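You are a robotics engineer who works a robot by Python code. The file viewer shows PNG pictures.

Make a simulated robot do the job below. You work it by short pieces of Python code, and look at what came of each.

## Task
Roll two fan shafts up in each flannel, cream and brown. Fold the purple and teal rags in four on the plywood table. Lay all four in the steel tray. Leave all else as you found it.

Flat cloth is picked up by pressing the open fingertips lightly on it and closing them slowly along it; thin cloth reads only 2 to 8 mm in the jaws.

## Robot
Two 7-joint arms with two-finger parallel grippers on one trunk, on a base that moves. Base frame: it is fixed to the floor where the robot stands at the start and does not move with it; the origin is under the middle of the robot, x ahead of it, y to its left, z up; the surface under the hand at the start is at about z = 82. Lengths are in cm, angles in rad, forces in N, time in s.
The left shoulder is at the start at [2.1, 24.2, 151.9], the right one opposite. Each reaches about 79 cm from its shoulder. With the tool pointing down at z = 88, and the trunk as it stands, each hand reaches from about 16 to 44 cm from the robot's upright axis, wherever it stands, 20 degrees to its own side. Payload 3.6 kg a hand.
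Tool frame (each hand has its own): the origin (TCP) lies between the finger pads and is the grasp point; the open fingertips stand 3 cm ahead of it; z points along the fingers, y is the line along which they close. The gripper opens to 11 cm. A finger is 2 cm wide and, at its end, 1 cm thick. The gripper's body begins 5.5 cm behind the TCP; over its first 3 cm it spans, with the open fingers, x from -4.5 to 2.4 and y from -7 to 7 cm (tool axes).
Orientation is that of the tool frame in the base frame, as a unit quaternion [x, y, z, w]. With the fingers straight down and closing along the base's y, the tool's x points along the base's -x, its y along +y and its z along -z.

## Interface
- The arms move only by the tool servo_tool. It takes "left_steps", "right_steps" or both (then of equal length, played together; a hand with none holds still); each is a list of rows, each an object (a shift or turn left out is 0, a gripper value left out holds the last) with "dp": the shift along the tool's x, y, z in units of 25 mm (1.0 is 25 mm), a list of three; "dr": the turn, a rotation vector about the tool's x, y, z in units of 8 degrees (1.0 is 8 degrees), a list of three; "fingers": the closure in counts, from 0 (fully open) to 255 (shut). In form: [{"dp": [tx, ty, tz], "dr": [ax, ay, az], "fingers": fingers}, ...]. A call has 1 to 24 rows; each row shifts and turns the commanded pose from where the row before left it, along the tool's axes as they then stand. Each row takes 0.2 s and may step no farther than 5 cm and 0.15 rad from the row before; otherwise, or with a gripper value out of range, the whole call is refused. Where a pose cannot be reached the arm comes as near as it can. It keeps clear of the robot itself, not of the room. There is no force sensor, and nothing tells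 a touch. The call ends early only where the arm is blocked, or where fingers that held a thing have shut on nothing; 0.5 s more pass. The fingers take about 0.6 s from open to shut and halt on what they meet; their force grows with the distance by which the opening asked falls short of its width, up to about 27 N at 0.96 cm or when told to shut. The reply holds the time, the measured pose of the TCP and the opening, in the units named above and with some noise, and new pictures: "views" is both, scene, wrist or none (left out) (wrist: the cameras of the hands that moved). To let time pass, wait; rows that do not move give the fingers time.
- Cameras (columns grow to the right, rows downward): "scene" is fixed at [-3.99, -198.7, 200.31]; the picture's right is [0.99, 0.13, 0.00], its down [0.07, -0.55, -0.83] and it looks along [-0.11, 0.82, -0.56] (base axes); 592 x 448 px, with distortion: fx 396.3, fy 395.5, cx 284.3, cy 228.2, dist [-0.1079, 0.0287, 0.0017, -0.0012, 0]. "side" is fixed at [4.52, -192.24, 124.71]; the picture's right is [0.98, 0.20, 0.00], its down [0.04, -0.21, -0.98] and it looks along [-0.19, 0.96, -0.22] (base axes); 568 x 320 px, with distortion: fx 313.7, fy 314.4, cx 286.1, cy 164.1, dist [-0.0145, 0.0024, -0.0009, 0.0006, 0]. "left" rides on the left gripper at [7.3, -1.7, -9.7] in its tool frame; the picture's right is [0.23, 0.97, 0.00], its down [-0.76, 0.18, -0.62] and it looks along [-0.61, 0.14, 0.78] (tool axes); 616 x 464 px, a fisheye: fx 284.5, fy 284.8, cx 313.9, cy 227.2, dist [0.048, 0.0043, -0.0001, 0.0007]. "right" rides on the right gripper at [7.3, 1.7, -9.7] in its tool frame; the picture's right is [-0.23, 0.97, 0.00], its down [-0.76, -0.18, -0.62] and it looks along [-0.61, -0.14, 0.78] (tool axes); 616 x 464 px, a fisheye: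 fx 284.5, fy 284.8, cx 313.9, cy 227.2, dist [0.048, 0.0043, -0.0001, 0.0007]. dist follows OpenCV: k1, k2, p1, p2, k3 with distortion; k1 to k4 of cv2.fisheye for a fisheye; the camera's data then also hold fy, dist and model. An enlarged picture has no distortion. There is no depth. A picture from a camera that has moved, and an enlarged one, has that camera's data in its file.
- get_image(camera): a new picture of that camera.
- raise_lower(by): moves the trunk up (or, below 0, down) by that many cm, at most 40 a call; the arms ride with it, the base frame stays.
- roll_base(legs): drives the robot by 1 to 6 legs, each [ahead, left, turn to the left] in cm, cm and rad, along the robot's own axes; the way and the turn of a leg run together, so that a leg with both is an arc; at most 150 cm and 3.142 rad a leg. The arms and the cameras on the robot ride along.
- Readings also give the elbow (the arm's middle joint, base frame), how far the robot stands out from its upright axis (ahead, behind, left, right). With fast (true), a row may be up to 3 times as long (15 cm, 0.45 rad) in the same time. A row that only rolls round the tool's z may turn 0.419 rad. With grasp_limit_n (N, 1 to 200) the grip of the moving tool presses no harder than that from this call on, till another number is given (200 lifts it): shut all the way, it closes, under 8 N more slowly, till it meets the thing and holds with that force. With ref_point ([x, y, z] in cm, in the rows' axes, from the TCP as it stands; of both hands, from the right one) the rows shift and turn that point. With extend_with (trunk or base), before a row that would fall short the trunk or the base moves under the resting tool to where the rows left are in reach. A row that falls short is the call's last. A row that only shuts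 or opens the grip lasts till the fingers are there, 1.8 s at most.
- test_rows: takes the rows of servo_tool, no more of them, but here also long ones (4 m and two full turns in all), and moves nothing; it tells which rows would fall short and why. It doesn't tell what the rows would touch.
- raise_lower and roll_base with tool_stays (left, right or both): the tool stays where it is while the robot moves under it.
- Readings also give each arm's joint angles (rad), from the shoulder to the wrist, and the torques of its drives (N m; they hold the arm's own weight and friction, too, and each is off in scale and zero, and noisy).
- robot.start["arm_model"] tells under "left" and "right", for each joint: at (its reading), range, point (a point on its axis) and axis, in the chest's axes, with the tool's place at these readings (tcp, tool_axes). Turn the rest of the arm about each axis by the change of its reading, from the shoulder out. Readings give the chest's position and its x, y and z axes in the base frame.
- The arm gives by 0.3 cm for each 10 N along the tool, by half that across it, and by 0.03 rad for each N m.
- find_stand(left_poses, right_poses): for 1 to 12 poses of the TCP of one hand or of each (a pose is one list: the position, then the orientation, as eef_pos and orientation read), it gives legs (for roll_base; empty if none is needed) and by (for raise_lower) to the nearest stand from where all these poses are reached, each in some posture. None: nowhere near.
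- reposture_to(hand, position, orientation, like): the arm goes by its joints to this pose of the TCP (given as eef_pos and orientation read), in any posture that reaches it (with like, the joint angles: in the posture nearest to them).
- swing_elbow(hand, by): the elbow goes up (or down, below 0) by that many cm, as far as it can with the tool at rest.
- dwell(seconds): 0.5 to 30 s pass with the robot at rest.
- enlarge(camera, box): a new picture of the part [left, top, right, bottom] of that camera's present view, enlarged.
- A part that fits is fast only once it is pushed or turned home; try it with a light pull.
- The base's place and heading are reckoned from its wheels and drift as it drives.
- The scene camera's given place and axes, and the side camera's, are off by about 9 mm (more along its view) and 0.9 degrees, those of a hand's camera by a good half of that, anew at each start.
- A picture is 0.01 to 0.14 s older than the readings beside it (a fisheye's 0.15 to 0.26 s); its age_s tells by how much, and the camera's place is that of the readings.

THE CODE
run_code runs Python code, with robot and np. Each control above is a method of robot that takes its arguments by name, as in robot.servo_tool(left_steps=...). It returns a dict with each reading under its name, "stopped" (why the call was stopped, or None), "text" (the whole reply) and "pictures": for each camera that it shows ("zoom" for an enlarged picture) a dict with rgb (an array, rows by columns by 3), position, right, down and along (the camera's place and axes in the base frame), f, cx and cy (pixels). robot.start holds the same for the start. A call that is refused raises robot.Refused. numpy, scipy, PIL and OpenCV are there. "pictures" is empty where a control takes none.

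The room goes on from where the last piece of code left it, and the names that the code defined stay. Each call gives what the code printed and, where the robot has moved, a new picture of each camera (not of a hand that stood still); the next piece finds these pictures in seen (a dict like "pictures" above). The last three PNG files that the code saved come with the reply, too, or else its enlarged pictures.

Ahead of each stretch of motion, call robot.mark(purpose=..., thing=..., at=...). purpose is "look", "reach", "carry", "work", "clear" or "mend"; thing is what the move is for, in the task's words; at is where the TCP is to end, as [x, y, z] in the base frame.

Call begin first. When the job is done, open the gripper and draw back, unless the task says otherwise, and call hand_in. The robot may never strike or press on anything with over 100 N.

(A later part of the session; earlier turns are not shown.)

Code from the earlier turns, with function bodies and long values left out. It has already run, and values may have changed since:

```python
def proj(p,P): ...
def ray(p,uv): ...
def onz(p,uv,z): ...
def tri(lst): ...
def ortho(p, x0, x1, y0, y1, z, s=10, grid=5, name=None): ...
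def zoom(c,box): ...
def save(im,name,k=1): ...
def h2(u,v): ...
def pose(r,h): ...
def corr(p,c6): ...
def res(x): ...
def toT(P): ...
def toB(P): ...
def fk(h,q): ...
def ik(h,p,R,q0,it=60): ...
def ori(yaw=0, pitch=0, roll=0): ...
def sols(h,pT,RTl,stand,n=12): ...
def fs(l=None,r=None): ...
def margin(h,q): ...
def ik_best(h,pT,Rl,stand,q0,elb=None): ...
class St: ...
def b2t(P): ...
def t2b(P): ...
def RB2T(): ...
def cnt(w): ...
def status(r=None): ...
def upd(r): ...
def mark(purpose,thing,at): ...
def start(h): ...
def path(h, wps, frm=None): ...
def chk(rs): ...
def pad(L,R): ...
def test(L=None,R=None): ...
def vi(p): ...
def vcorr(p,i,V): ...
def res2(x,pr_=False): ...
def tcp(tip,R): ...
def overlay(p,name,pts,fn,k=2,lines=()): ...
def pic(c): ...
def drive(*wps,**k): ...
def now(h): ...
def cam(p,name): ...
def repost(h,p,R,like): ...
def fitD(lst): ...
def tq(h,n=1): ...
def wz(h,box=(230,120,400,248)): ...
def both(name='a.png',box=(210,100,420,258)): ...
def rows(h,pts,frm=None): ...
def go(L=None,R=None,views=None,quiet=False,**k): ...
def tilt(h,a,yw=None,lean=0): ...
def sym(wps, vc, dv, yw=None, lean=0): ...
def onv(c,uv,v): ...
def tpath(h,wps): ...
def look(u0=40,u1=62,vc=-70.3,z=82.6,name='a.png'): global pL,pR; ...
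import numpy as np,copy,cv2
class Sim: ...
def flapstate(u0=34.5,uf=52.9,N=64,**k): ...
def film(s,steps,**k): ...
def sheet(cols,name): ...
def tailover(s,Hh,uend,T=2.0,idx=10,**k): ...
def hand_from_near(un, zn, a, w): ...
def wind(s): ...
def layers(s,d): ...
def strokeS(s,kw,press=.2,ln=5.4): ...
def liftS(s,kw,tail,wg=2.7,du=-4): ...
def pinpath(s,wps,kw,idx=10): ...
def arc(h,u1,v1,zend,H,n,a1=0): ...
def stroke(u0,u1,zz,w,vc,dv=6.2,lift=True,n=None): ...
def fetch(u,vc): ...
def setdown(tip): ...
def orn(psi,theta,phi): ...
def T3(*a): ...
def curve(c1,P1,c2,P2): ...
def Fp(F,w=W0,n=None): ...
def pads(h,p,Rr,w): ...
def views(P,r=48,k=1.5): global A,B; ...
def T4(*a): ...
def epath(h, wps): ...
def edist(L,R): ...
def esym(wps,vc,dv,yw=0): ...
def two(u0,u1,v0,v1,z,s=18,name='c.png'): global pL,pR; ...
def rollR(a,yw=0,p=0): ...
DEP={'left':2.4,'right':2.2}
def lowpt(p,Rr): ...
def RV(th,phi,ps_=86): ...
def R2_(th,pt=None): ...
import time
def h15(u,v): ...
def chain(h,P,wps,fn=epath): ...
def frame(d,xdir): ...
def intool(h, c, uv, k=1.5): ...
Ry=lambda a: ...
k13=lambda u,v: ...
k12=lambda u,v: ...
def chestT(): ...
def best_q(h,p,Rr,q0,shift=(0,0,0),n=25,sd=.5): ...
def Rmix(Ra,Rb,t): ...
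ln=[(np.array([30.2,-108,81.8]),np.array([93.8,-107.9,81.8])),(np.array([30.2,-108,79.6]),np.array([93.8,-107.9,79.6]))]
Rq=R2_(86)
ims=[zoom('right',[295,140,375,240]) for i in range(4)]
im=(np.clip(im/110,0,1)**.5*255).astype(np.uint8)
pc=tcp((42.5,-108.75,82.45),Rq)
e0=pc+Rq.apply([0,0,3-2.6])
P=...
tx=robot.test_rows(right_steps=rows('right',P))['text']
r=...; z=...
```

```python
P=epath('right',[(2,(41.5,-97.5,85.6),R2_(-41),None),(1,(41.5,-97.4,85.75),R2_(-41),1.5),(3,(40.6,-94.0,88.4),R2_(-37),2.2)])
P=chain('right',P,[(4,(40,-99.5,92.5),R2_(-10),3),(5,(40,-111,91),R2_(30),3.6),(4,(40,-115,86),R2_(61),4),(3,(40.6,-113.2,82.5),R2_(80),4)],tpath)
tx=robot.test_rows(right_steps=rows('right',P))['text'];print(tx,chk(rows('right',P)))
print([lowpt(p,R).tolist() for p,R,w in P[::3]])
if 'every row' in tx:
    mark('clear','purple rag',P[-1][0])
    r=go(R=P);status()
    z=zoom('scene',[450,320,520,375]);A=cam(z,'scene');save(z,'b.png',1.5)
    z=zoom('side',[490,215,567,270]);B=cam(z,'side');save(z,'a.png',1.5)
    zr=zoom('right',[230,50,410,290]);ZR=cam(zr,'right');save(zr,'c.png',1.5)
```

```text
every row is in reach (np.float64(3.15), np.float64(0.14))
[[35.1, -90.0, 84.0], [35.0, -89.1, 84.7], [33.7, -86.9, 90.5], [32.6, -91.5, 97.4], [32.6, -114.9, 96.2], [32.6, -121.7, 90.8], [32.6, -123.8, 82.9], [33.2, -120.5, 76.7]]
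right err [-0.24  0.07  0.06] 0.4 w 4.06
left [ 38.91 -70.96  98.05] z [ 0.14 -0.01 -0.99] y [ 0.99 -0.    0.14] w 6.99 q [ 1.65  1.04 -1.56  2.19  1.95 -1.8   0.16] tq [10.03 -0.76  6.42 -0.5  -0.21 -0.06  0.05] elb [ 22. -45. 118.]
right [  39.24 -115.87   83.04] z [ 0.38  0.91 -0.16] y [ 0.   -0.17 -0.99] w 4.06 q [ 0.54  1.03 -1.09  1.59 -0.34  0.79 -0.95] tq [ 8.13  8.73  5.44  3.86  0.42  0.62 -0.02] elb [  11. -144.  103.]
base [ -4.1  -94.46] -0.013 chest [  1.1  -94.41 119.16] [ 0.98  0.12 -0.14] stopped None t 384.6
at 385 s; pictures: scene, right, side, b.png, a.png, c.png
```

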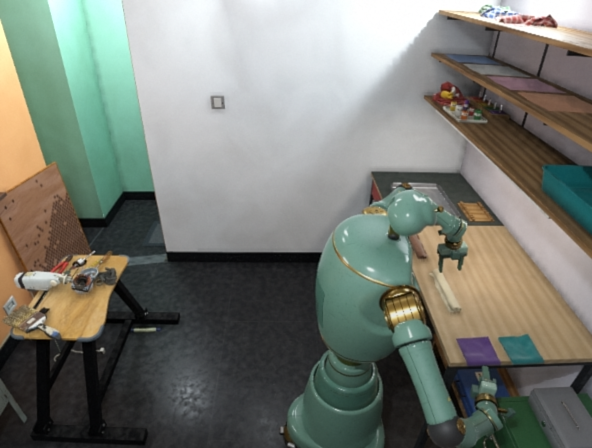

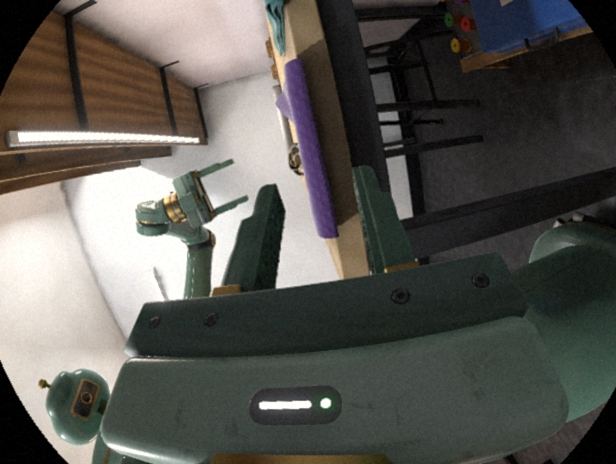

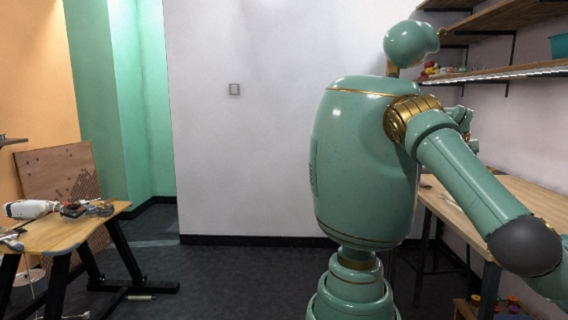

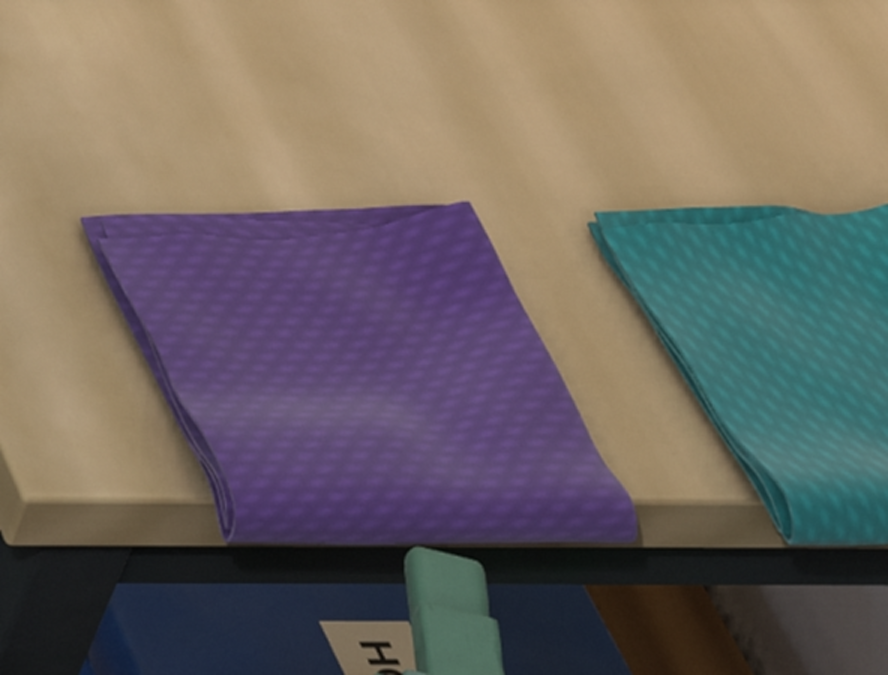

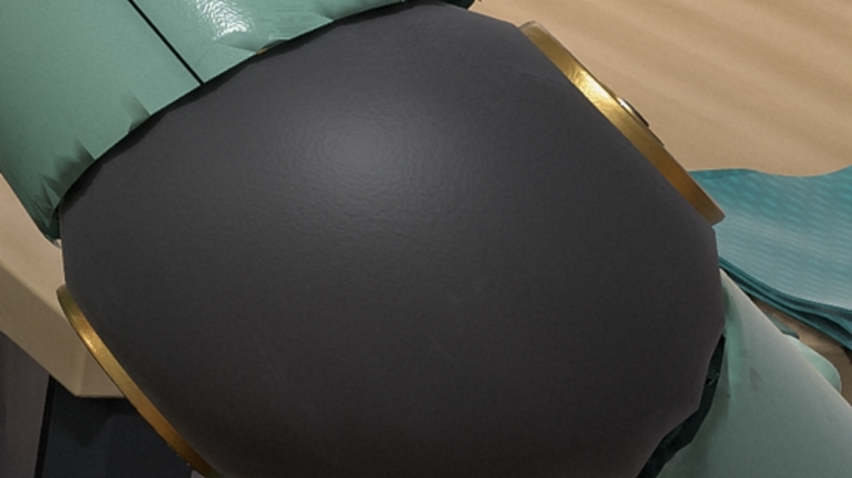

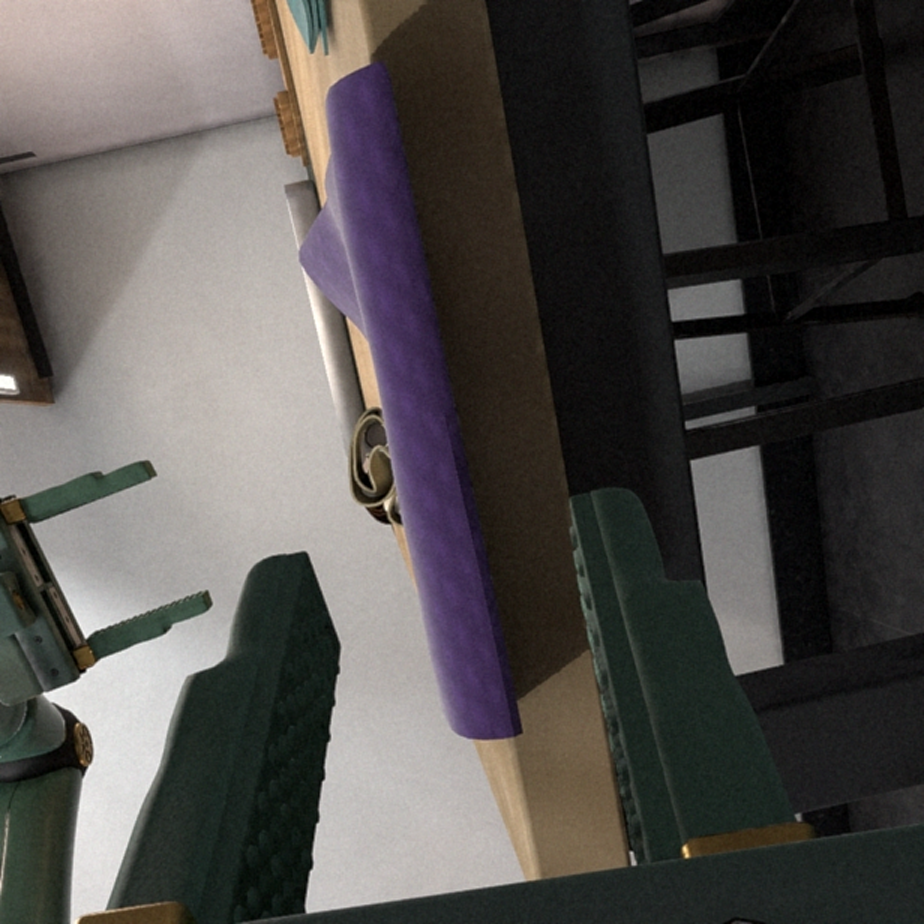

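```python
pL=pic('left');cL=cam(pL,'left')
z=zoom('scene',[415,250,485,325]);A=cam(z,'scene');save(z,'b.png',1.5)
save(np.hstack([ortho(cL,32,50,-86,-54,83.5,s=22,grid=2),ortho(A,32,50,-86,-54,83.5,s=22,grid=2)]),'c.png')
z=zoom('scene',[380,170,500,235]);AT_=cam(z,'scene');save(z,'a.png',2)
```

```text
at 385 s; pictures: b.png, c.png, a.png
```

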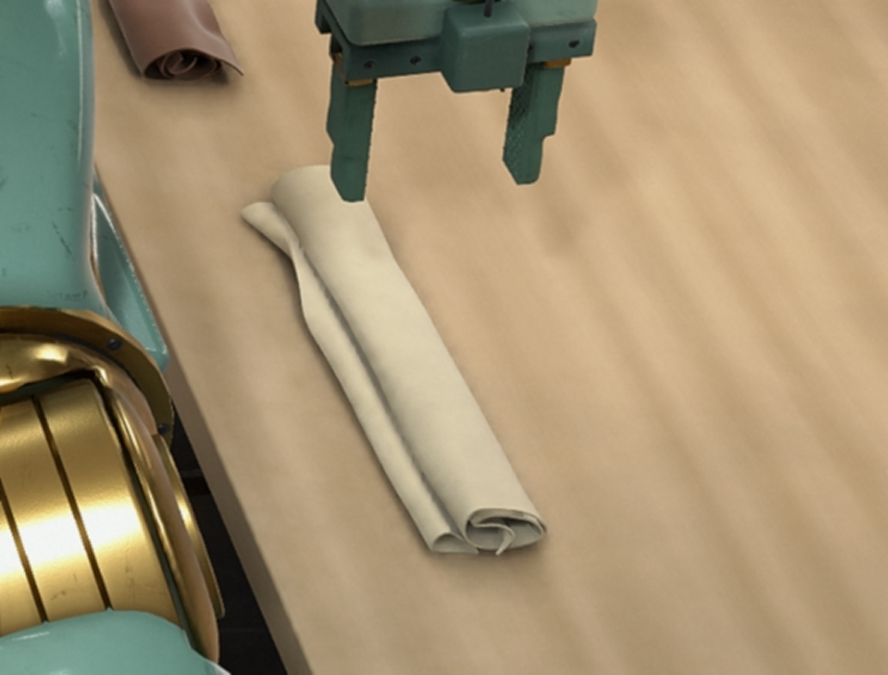

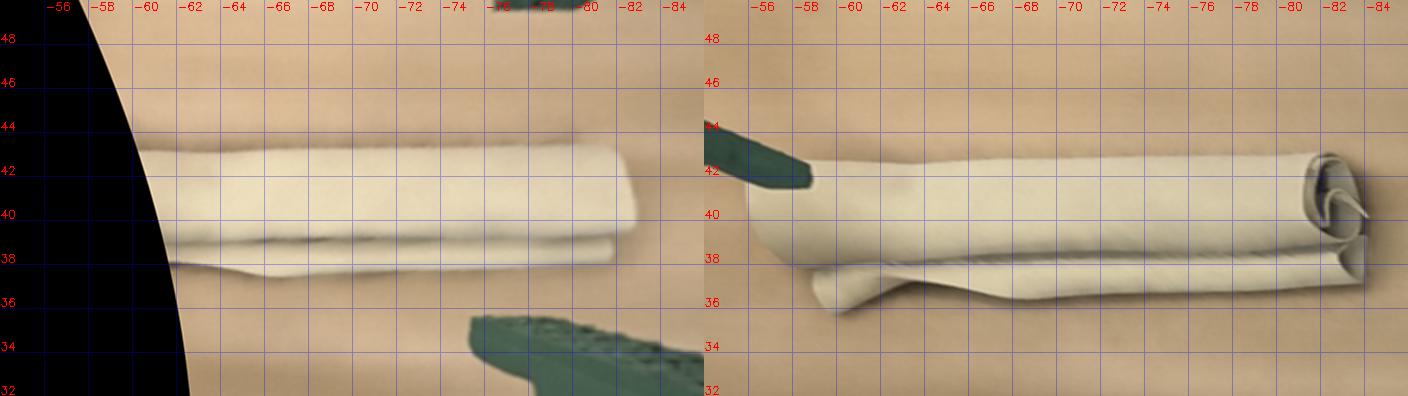

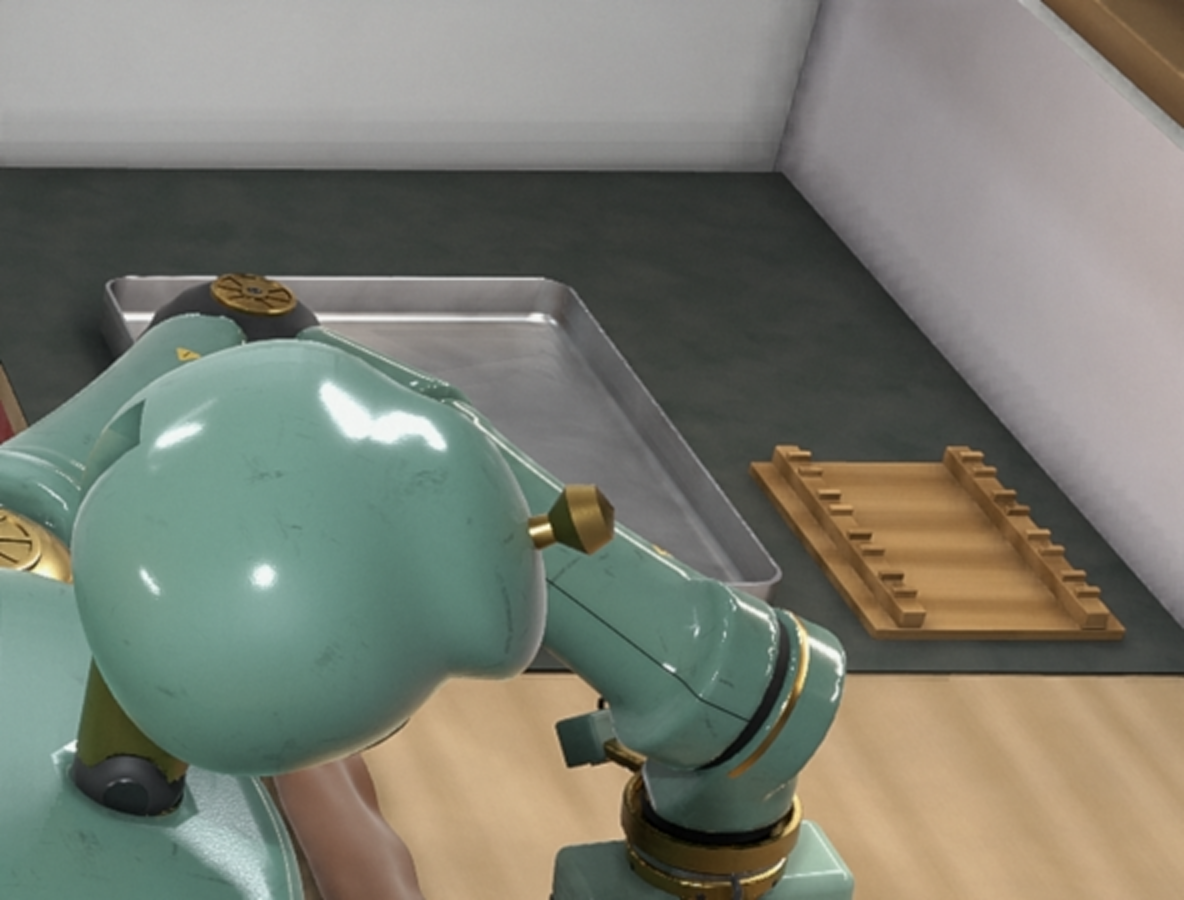

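```python
PT=8;YW2=0
Rq=R2_(86)
PRg=tpath('right',[(3,(41.8,-111.2,82.2),R2_(84,14),3.4),(4,(42.45,-108.42,82.1),Rq,2.8)])
RL=tilt('left',0,1,0)
PLg=tpath('left',[(3,(40.6,-69.7,88),RL,8),(4,(40.7,-69.6,82.1),RL,8)])
test(L=PLg,R=PRg)
mark('reach','purple rag and cream flannel roll',PRg[-1][0])
r=go(L=PLg,R=PRg);status()
z=zoom('scene',[440,270,520,375]);A=cam(z,'scene');save(z,'b.png',1.8)
zl=zoom('left',[150,20,470,280]);ZL=cam(zl,'left');save(zl,'a.png',1.3)
zr=zoom('right',[240,90,400,260]);ZR=cam(zr,'right');p,Rr=now('right');overlay(ZR,'right',[],'c.png',1.5,lines=ln+pads('right',p,Rr,r['right_grip_width']))
```

```text
left 7 (np.float64(2.74), np.float64(0.047)) right 7 (np.float64(0.88), np.float64(0.052)) every row is in reach
left err [-0.2  -0.06  0.09] 0.2 w 7.96
right err [-0.15  0.08  0.11] 0.3 w 2.76
left [ 40.5  -69.66  85.19] z [ 0.  0. -1.] y [1.   0.02 0.  ] w 7.96 q [ 1.37  0.94 -1.61  1.89  1.75 -1.6  -0.07] tq [11.39  1.9   6.69  0.99 -0.14 -0.02  0.03] elb [ 23. -47. 112.]
right [  41.88 -111.31   82.42] z [ 0.14  0.99 -0.07] y [ 0.   -0.07 -1.  ] w 2.76 q [ 0.76  0.8  -1.23  1.27 -0.57  1.18 -0.93] tq [10.68  6.77  5.24  3.61  0.66  0.68  0.01] elb [  17. -139.  100.]
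base [ -4.1  -94.46] -0.012 chest [  1.11 -94.41 119.16] [ 0.98  0.12 -0.14] stopped None t 386.7
at 387 s; pictures: scene, right, left, side, b.png, a.png, c.png
```

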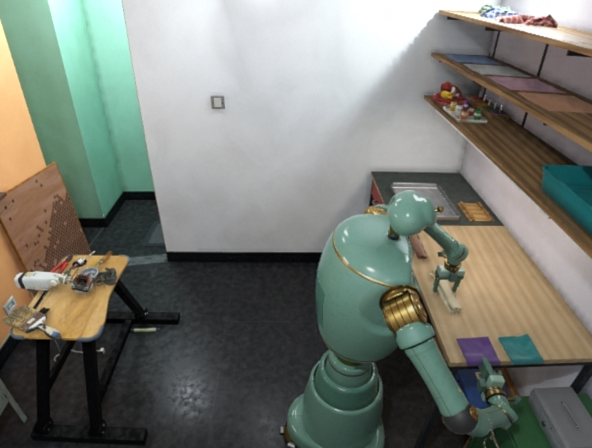

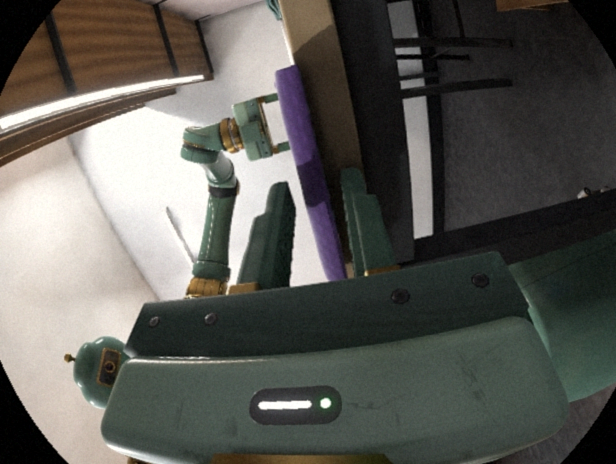

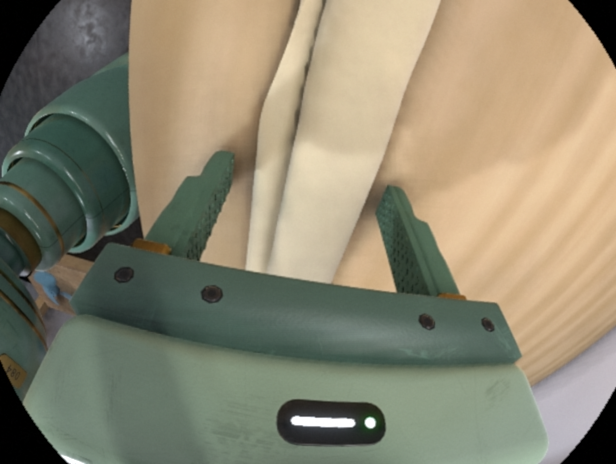

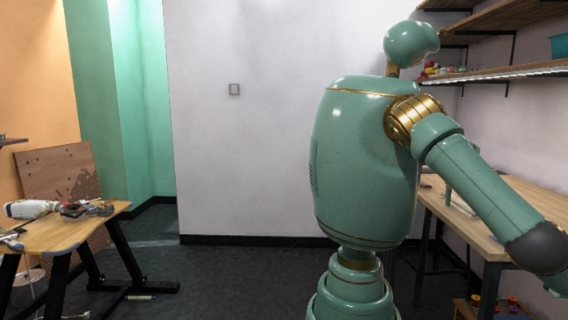

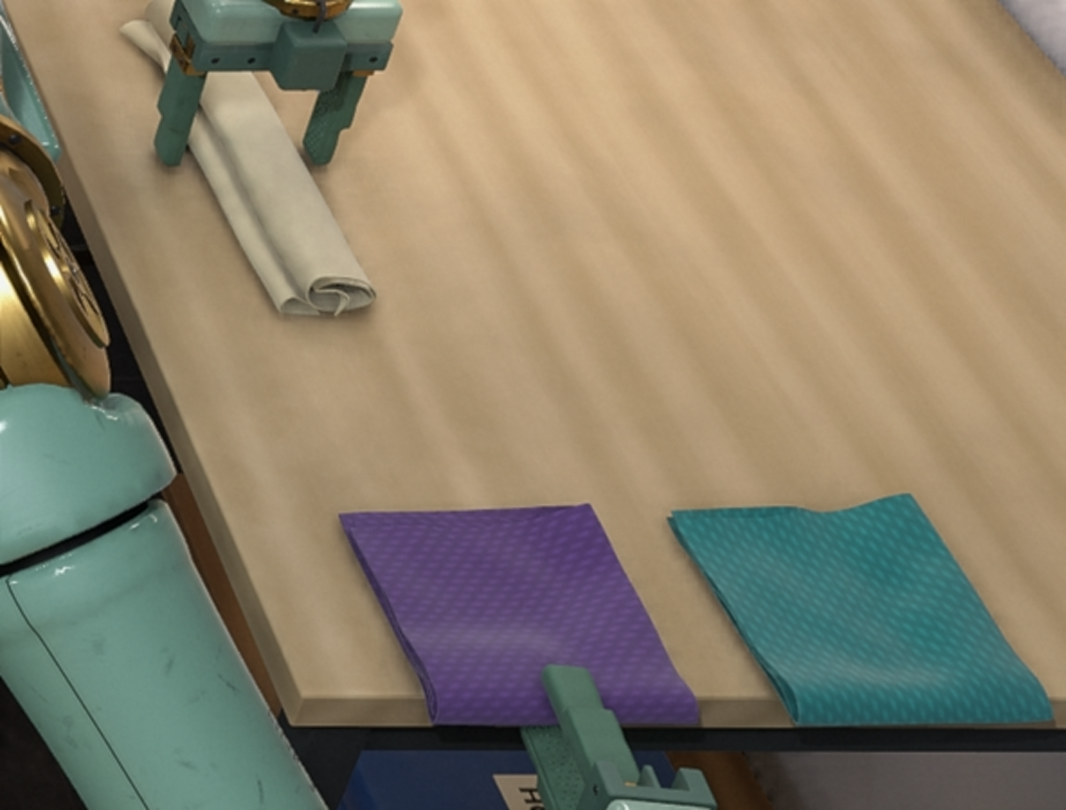

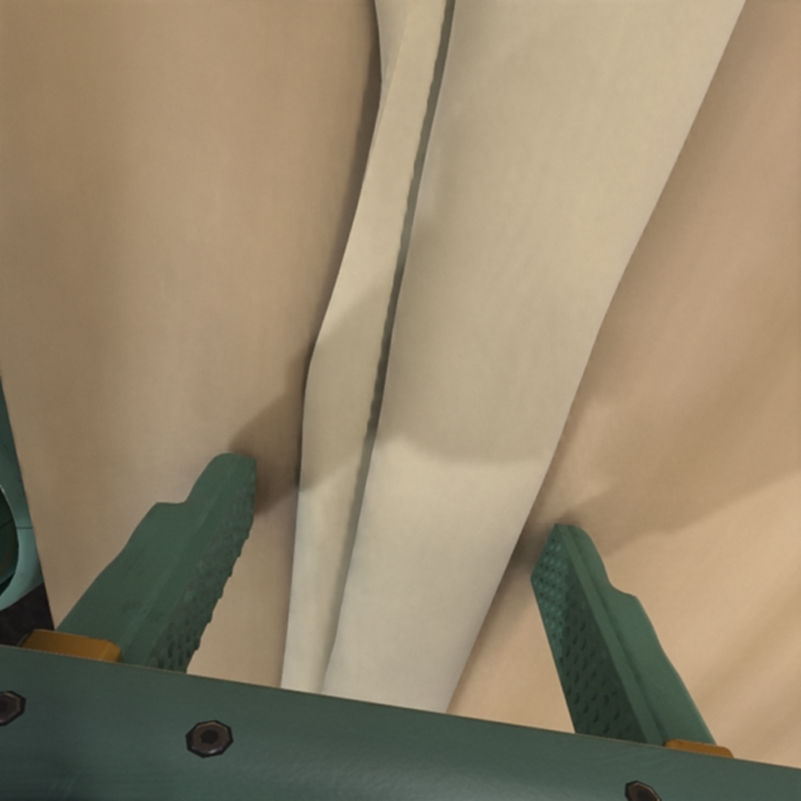

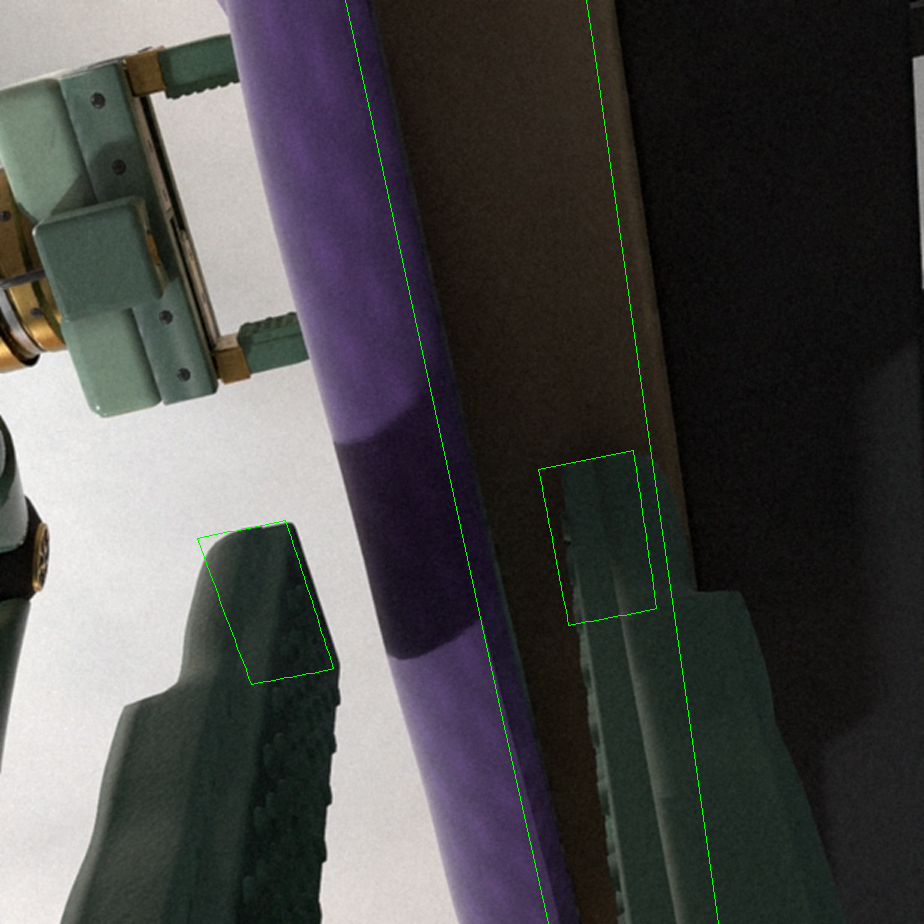

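```python
pl=tcp((40.8,-69.6,82.05),RL);pr=tcp((42.45,-108.35,82.1),Rq)
r=go(L=[(pl,RL,6),(pl,RL,4.2),(pl,RL,0)],R=[(pr,Rq,2.2),(pr,Rq,1.2),(pr,Rq,0)]);status()
z=zoom('scene',[440,270,520,375]);A=cam(z,'scene');save(z,'b.png',1.8)
zl=zoom('left',[150,20,470,280]);ZL=cam(zl,'left');save(zl,'a.png',1.3)
zr=zoom('right',[240,90,400,260]);ZR=cam(zr,'right');save((np.clip(zr['rgb']/160,0,1)**.7*255).astype(np.uint8),'c.png',1.5)
```

```text
left err [-0.16 -0.03  0.11] 0.3 w 1.7
right err [-0.13  0.02  0.09] 0.2 w 0.77
left [ 40.64 -69.63  85.16] z [-0.  0. -1.] y [ 1.    0.02 -0.  ] w 1.7 q [ 1.37  0.93 -1.61  1.88  1.75 -1.6  -0.07] tq [11.44  1.46  6.09  0.53 -0.31 -0.03  0.01] elb [ 23. -47. 112.]
right [  41.9  -111.29   82.4 ] z [ 0.14  0.99 -0.07] y [ 0.   -0.07 -1.  ] w 0.77 q [ 0.76  0.8  -1.23  1.27 -0.57  1.18 -0.93] tq [11.1   6.83  5.26  3.4   0.61  0.71  0.01] elb [  17. -139.  100.]
base [ -4.1  -94.46] -0.012 chest [  1.09 -94.41 119.16] [ 0.98  0.12 -0.14] stopped None t 388.6
at 389 s; pictures: scene, right, left, side, b.png, a.png, c.png
```

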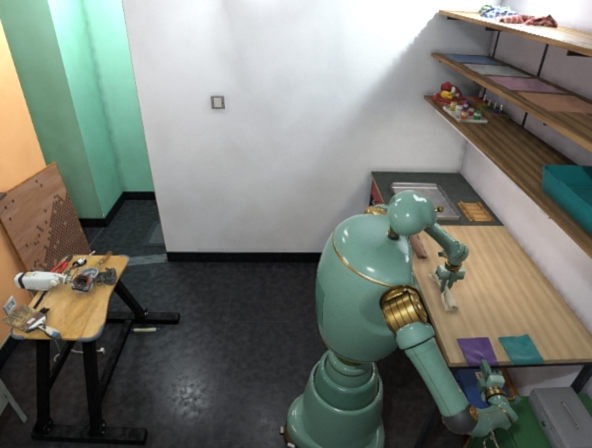

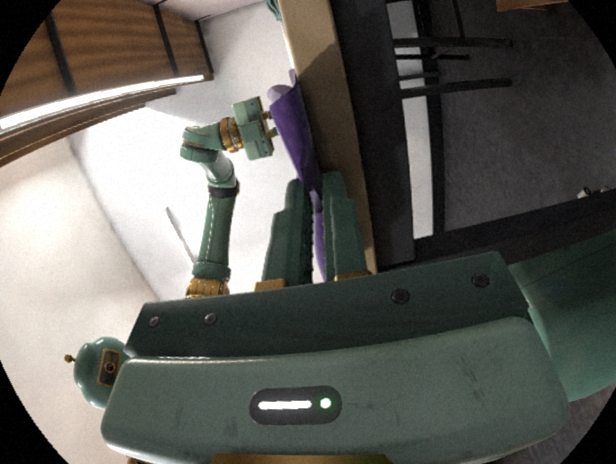

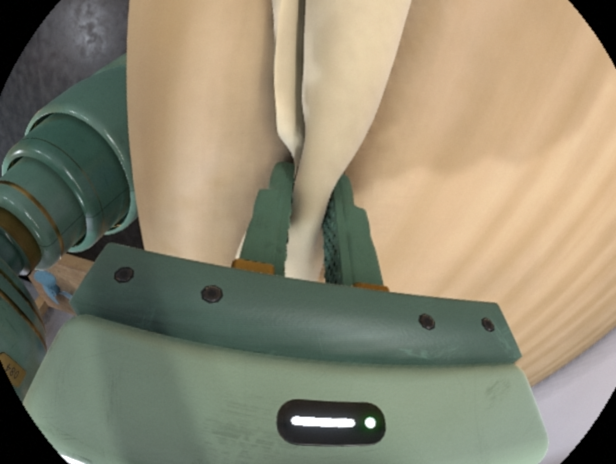

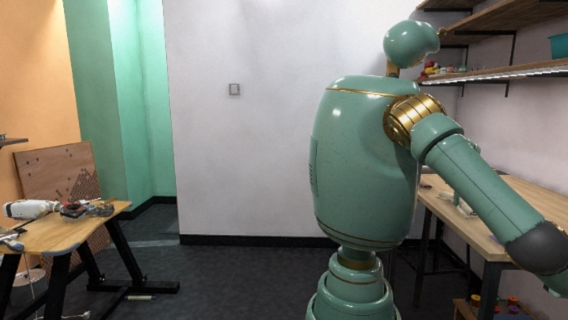

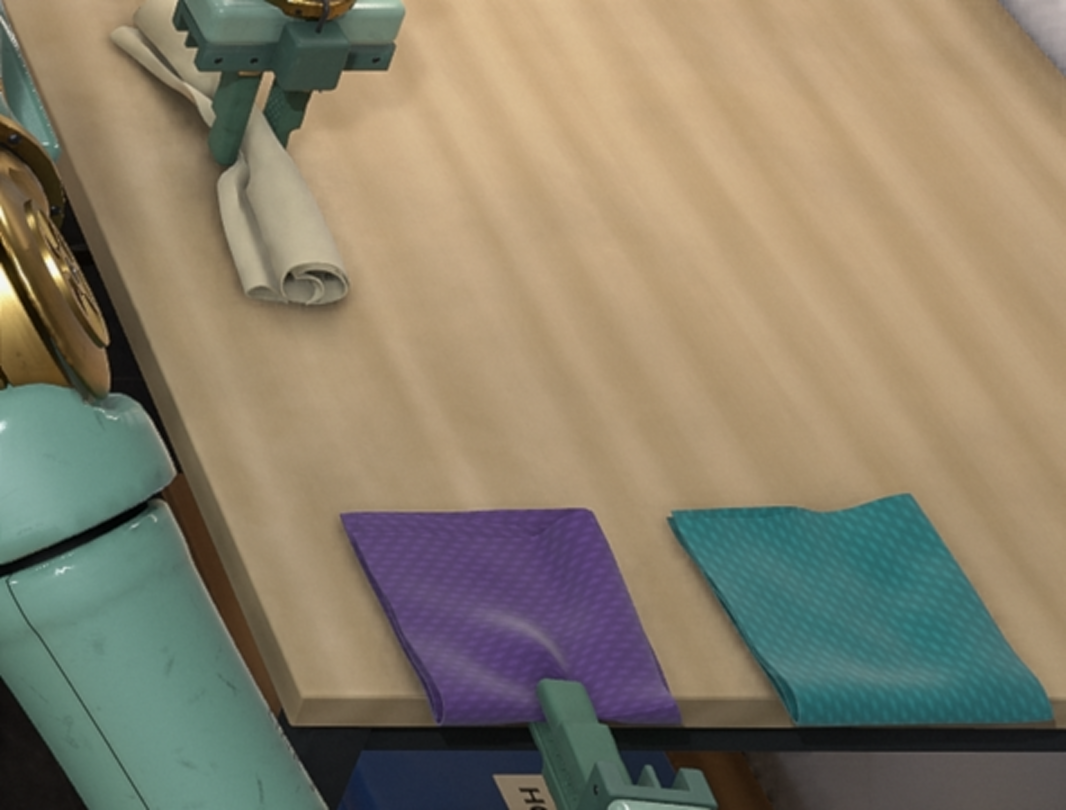

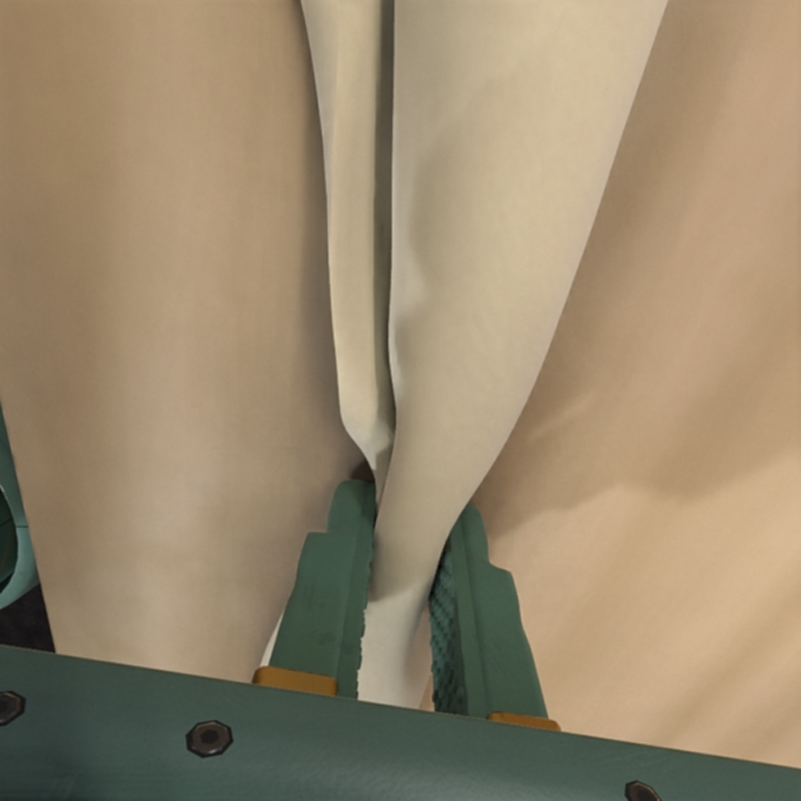

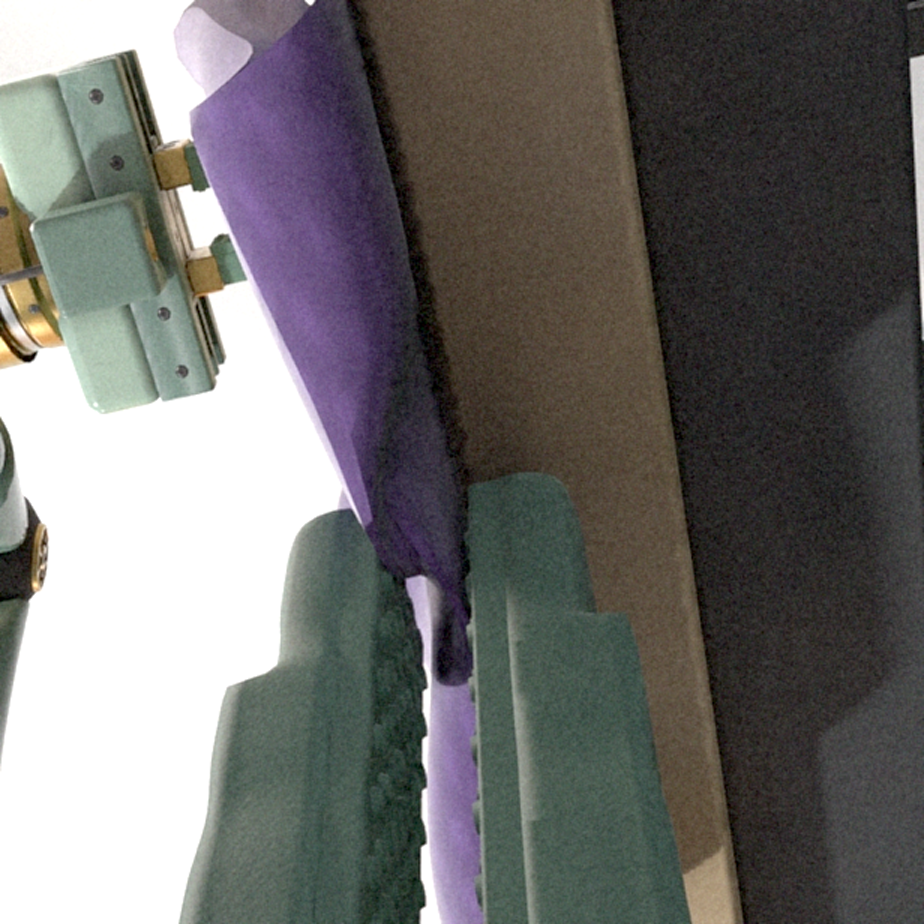

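```python
z=zoom('scene',[428,272,470,316]);save(z,'b.png',1.8)
z=zoom('scene',[453,330,503,372]);save(z,'a.png',1.8)
zr=zoom('right',[230,50,410,260]);save((np.clip(zr['rgb']/160,0,1)**.7*255).astype(np.uint8),'c.png',1.5)
```

```text
at 389 s; pictures: b.png, a.png, c.png
```

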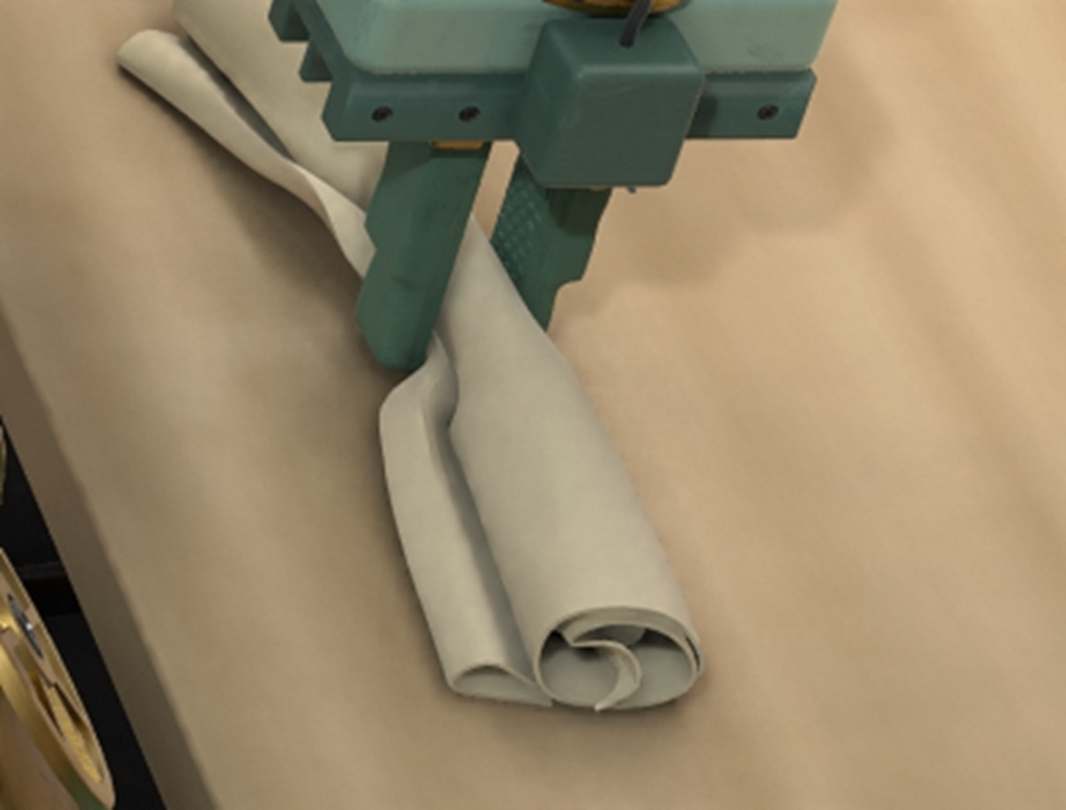

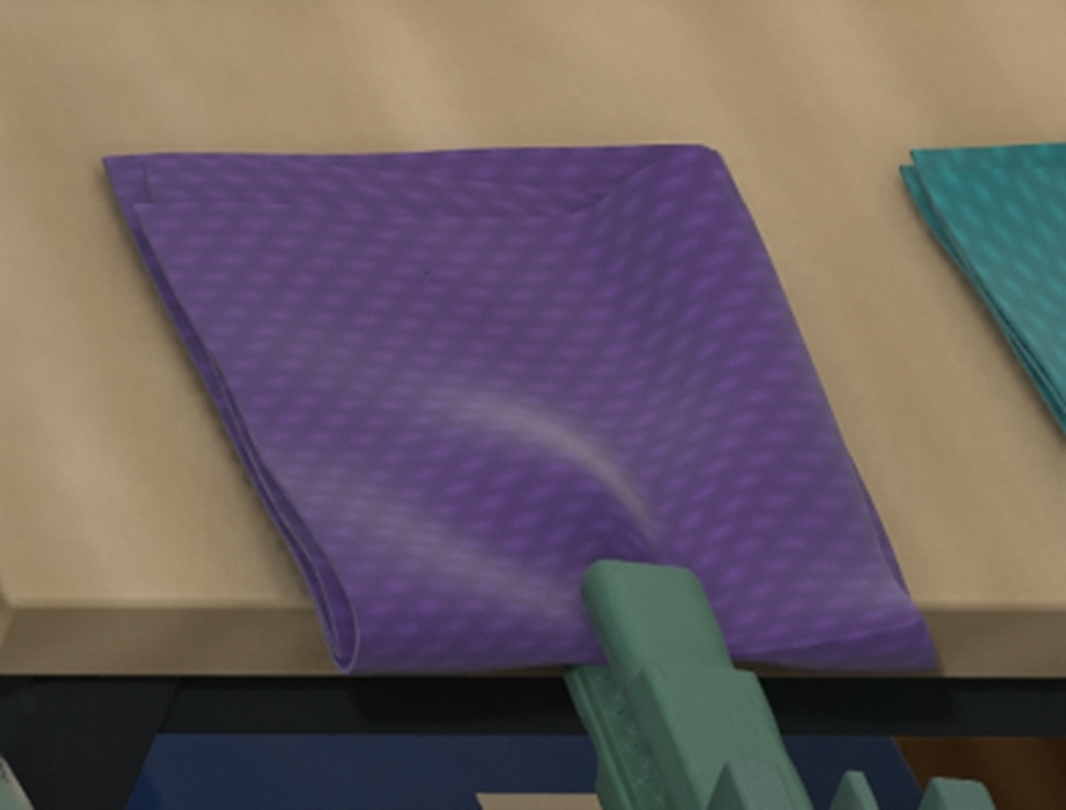

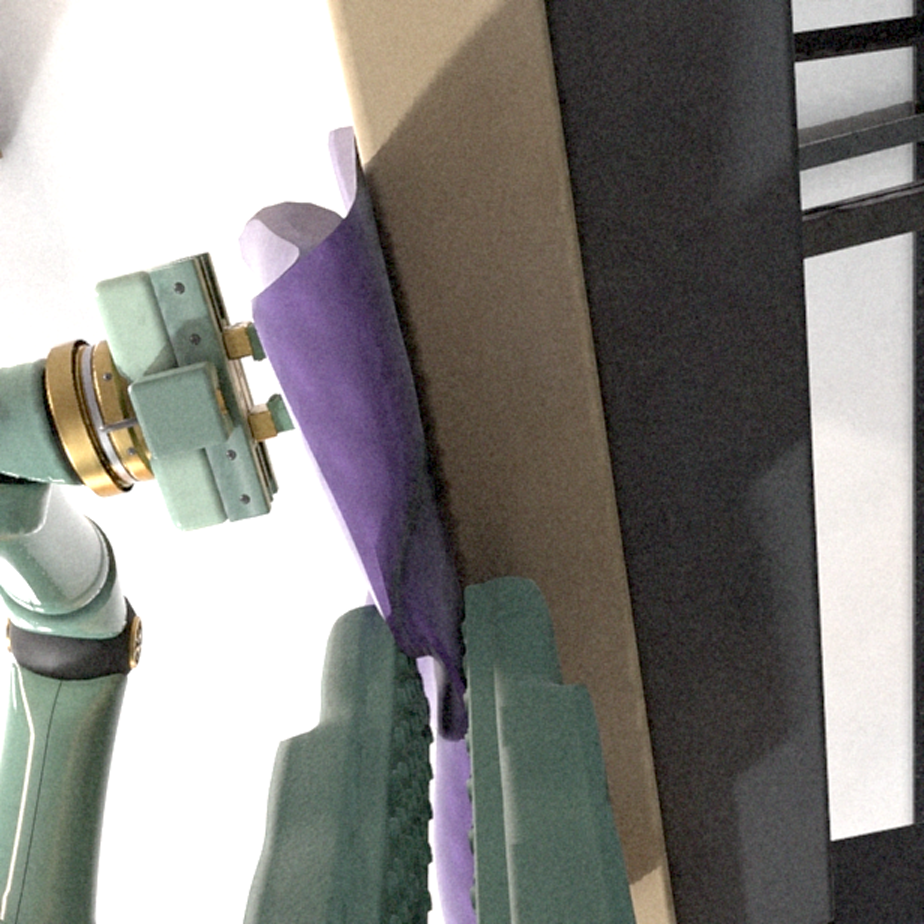

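```python
PR=tpath('right',[(4,(42.5,-109,87),R2_(68),None),(4,(42.8,-108.5,94),R2_(48),None),(4,(46,-99,99.5),R2_(42),None),(5,(53,-83,100),R2_(45),None)])
PL=tpath('left',[(4,(40.8,-69.6,88),tilt('left',0,3,0),None),(6,(43,-65,95),ori(-48),None),(7,(47,-58,96),ori(0),None)])
test(L=PL,R=PR)
mark('carry','purple rag and cream flannel roll',PR[-1][0])
r=go(L=PL,R=PR);status();print(r['text'][:1500])
time.sleep(.5)
z=zoom('scene',[420,230,540,340]);A=cam(z,'scene');save(z,'b.png',2)
z=zoom('side',[455,140,567,230]);B=cam(z,'side');save(z,'a.png',2)
pR=pic('right');pL=pic('left');save(np.hstack([pL['rgb'],pR['rgb']]),'c.png',1.3)
```

```text
left 17 (np.float64(1.7), np.float64(0.12)) right 17 (np.float64(3.93), np.float64(0.087)) every row is in reach
left err [-0.12  0.08  0.  ] 0.3 w 1.68
right err [-0.23  0.05  0.17] 0.2 w 0.39
left [ 46.88 -57.92  99.  ] z [-0. -0. -1.] y [-0.  1. -0.] w 1.68 q [ 1.78  1.08 -1.68  1.64  2.18 -1.83  1.15] tq [14.12 -0.65  8.24 -0.44 -0.12 -0.04  0.08] elb [ 21. -44. 120.]
right [ 52.35 -85.05 102.27] z [ 0.14  0.7  -0.7 ] y [-0.   -0.71 -0.71] w 0.39 q [ 1.72  0.2  -1.67  1.31 -1.46  0.84  0.78] tq [17.06  1.67  7.51  0.38  0.21 -0.32 -0.05] elb [  34. -122.  119.]
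base [ -4.11 -94.47] -0.013 chest [  1.17 -94.38 119.09] [ 0.98  0.12 -0.14] stopped None t 392.7
time_s: 392.7
left_eef_pos: [54.34, -48.66, 99.1]
left_orientation: [-0.071, 0.997, -0.002, -0.001]
left_grip_width: 1.68
left_joint angles: [1.778, 1.08, -1.679, 1.637, 2.18, -1.834, 1.152]
left_joint torques: [14.12, -0.65, 8.24, -0.44, -0.12, -0.04, 0.08]
left_elbow: [26.9, -39.29, 119.6]
right_eef_pos: [63.6, -75.21, 102.64]
right_orientation: [0.922, 0.037, 0.039, -0.385]
right_grip_width: 0.39
right_joint angles: [1.717, 0.201, -1.67, 1.309, -1.463, 0.843, 0.782]
right_joint torques: [17.06, 1.67, 7.51, 0.38, 0.21, -0.32, -0.05]
right_elbow: [50.4, -114.81, 118.59]
left joints allow a turn about the tool's z of: [4.712, -1.92]
right joints allow a turn about the tool's z of: [2.269, -3.665]
trunk travel left (down, up): [-30.5, 45.8]
robot x, y, heading: [9.0, -92.4, 0.127]
stands out: [65.0, 31.0, 57.0, 34.0]
chest position: [14.21, -91.57, 119.09]
chest axes: [[0.9818, 0.1231, -0.1445], [-0.1244, 0.9922, -0.0001], [0.1433, 0.0181, 0.9895]]
at 395 s; pictures: scene, right, left, side, b.png, a.png, c.png
```

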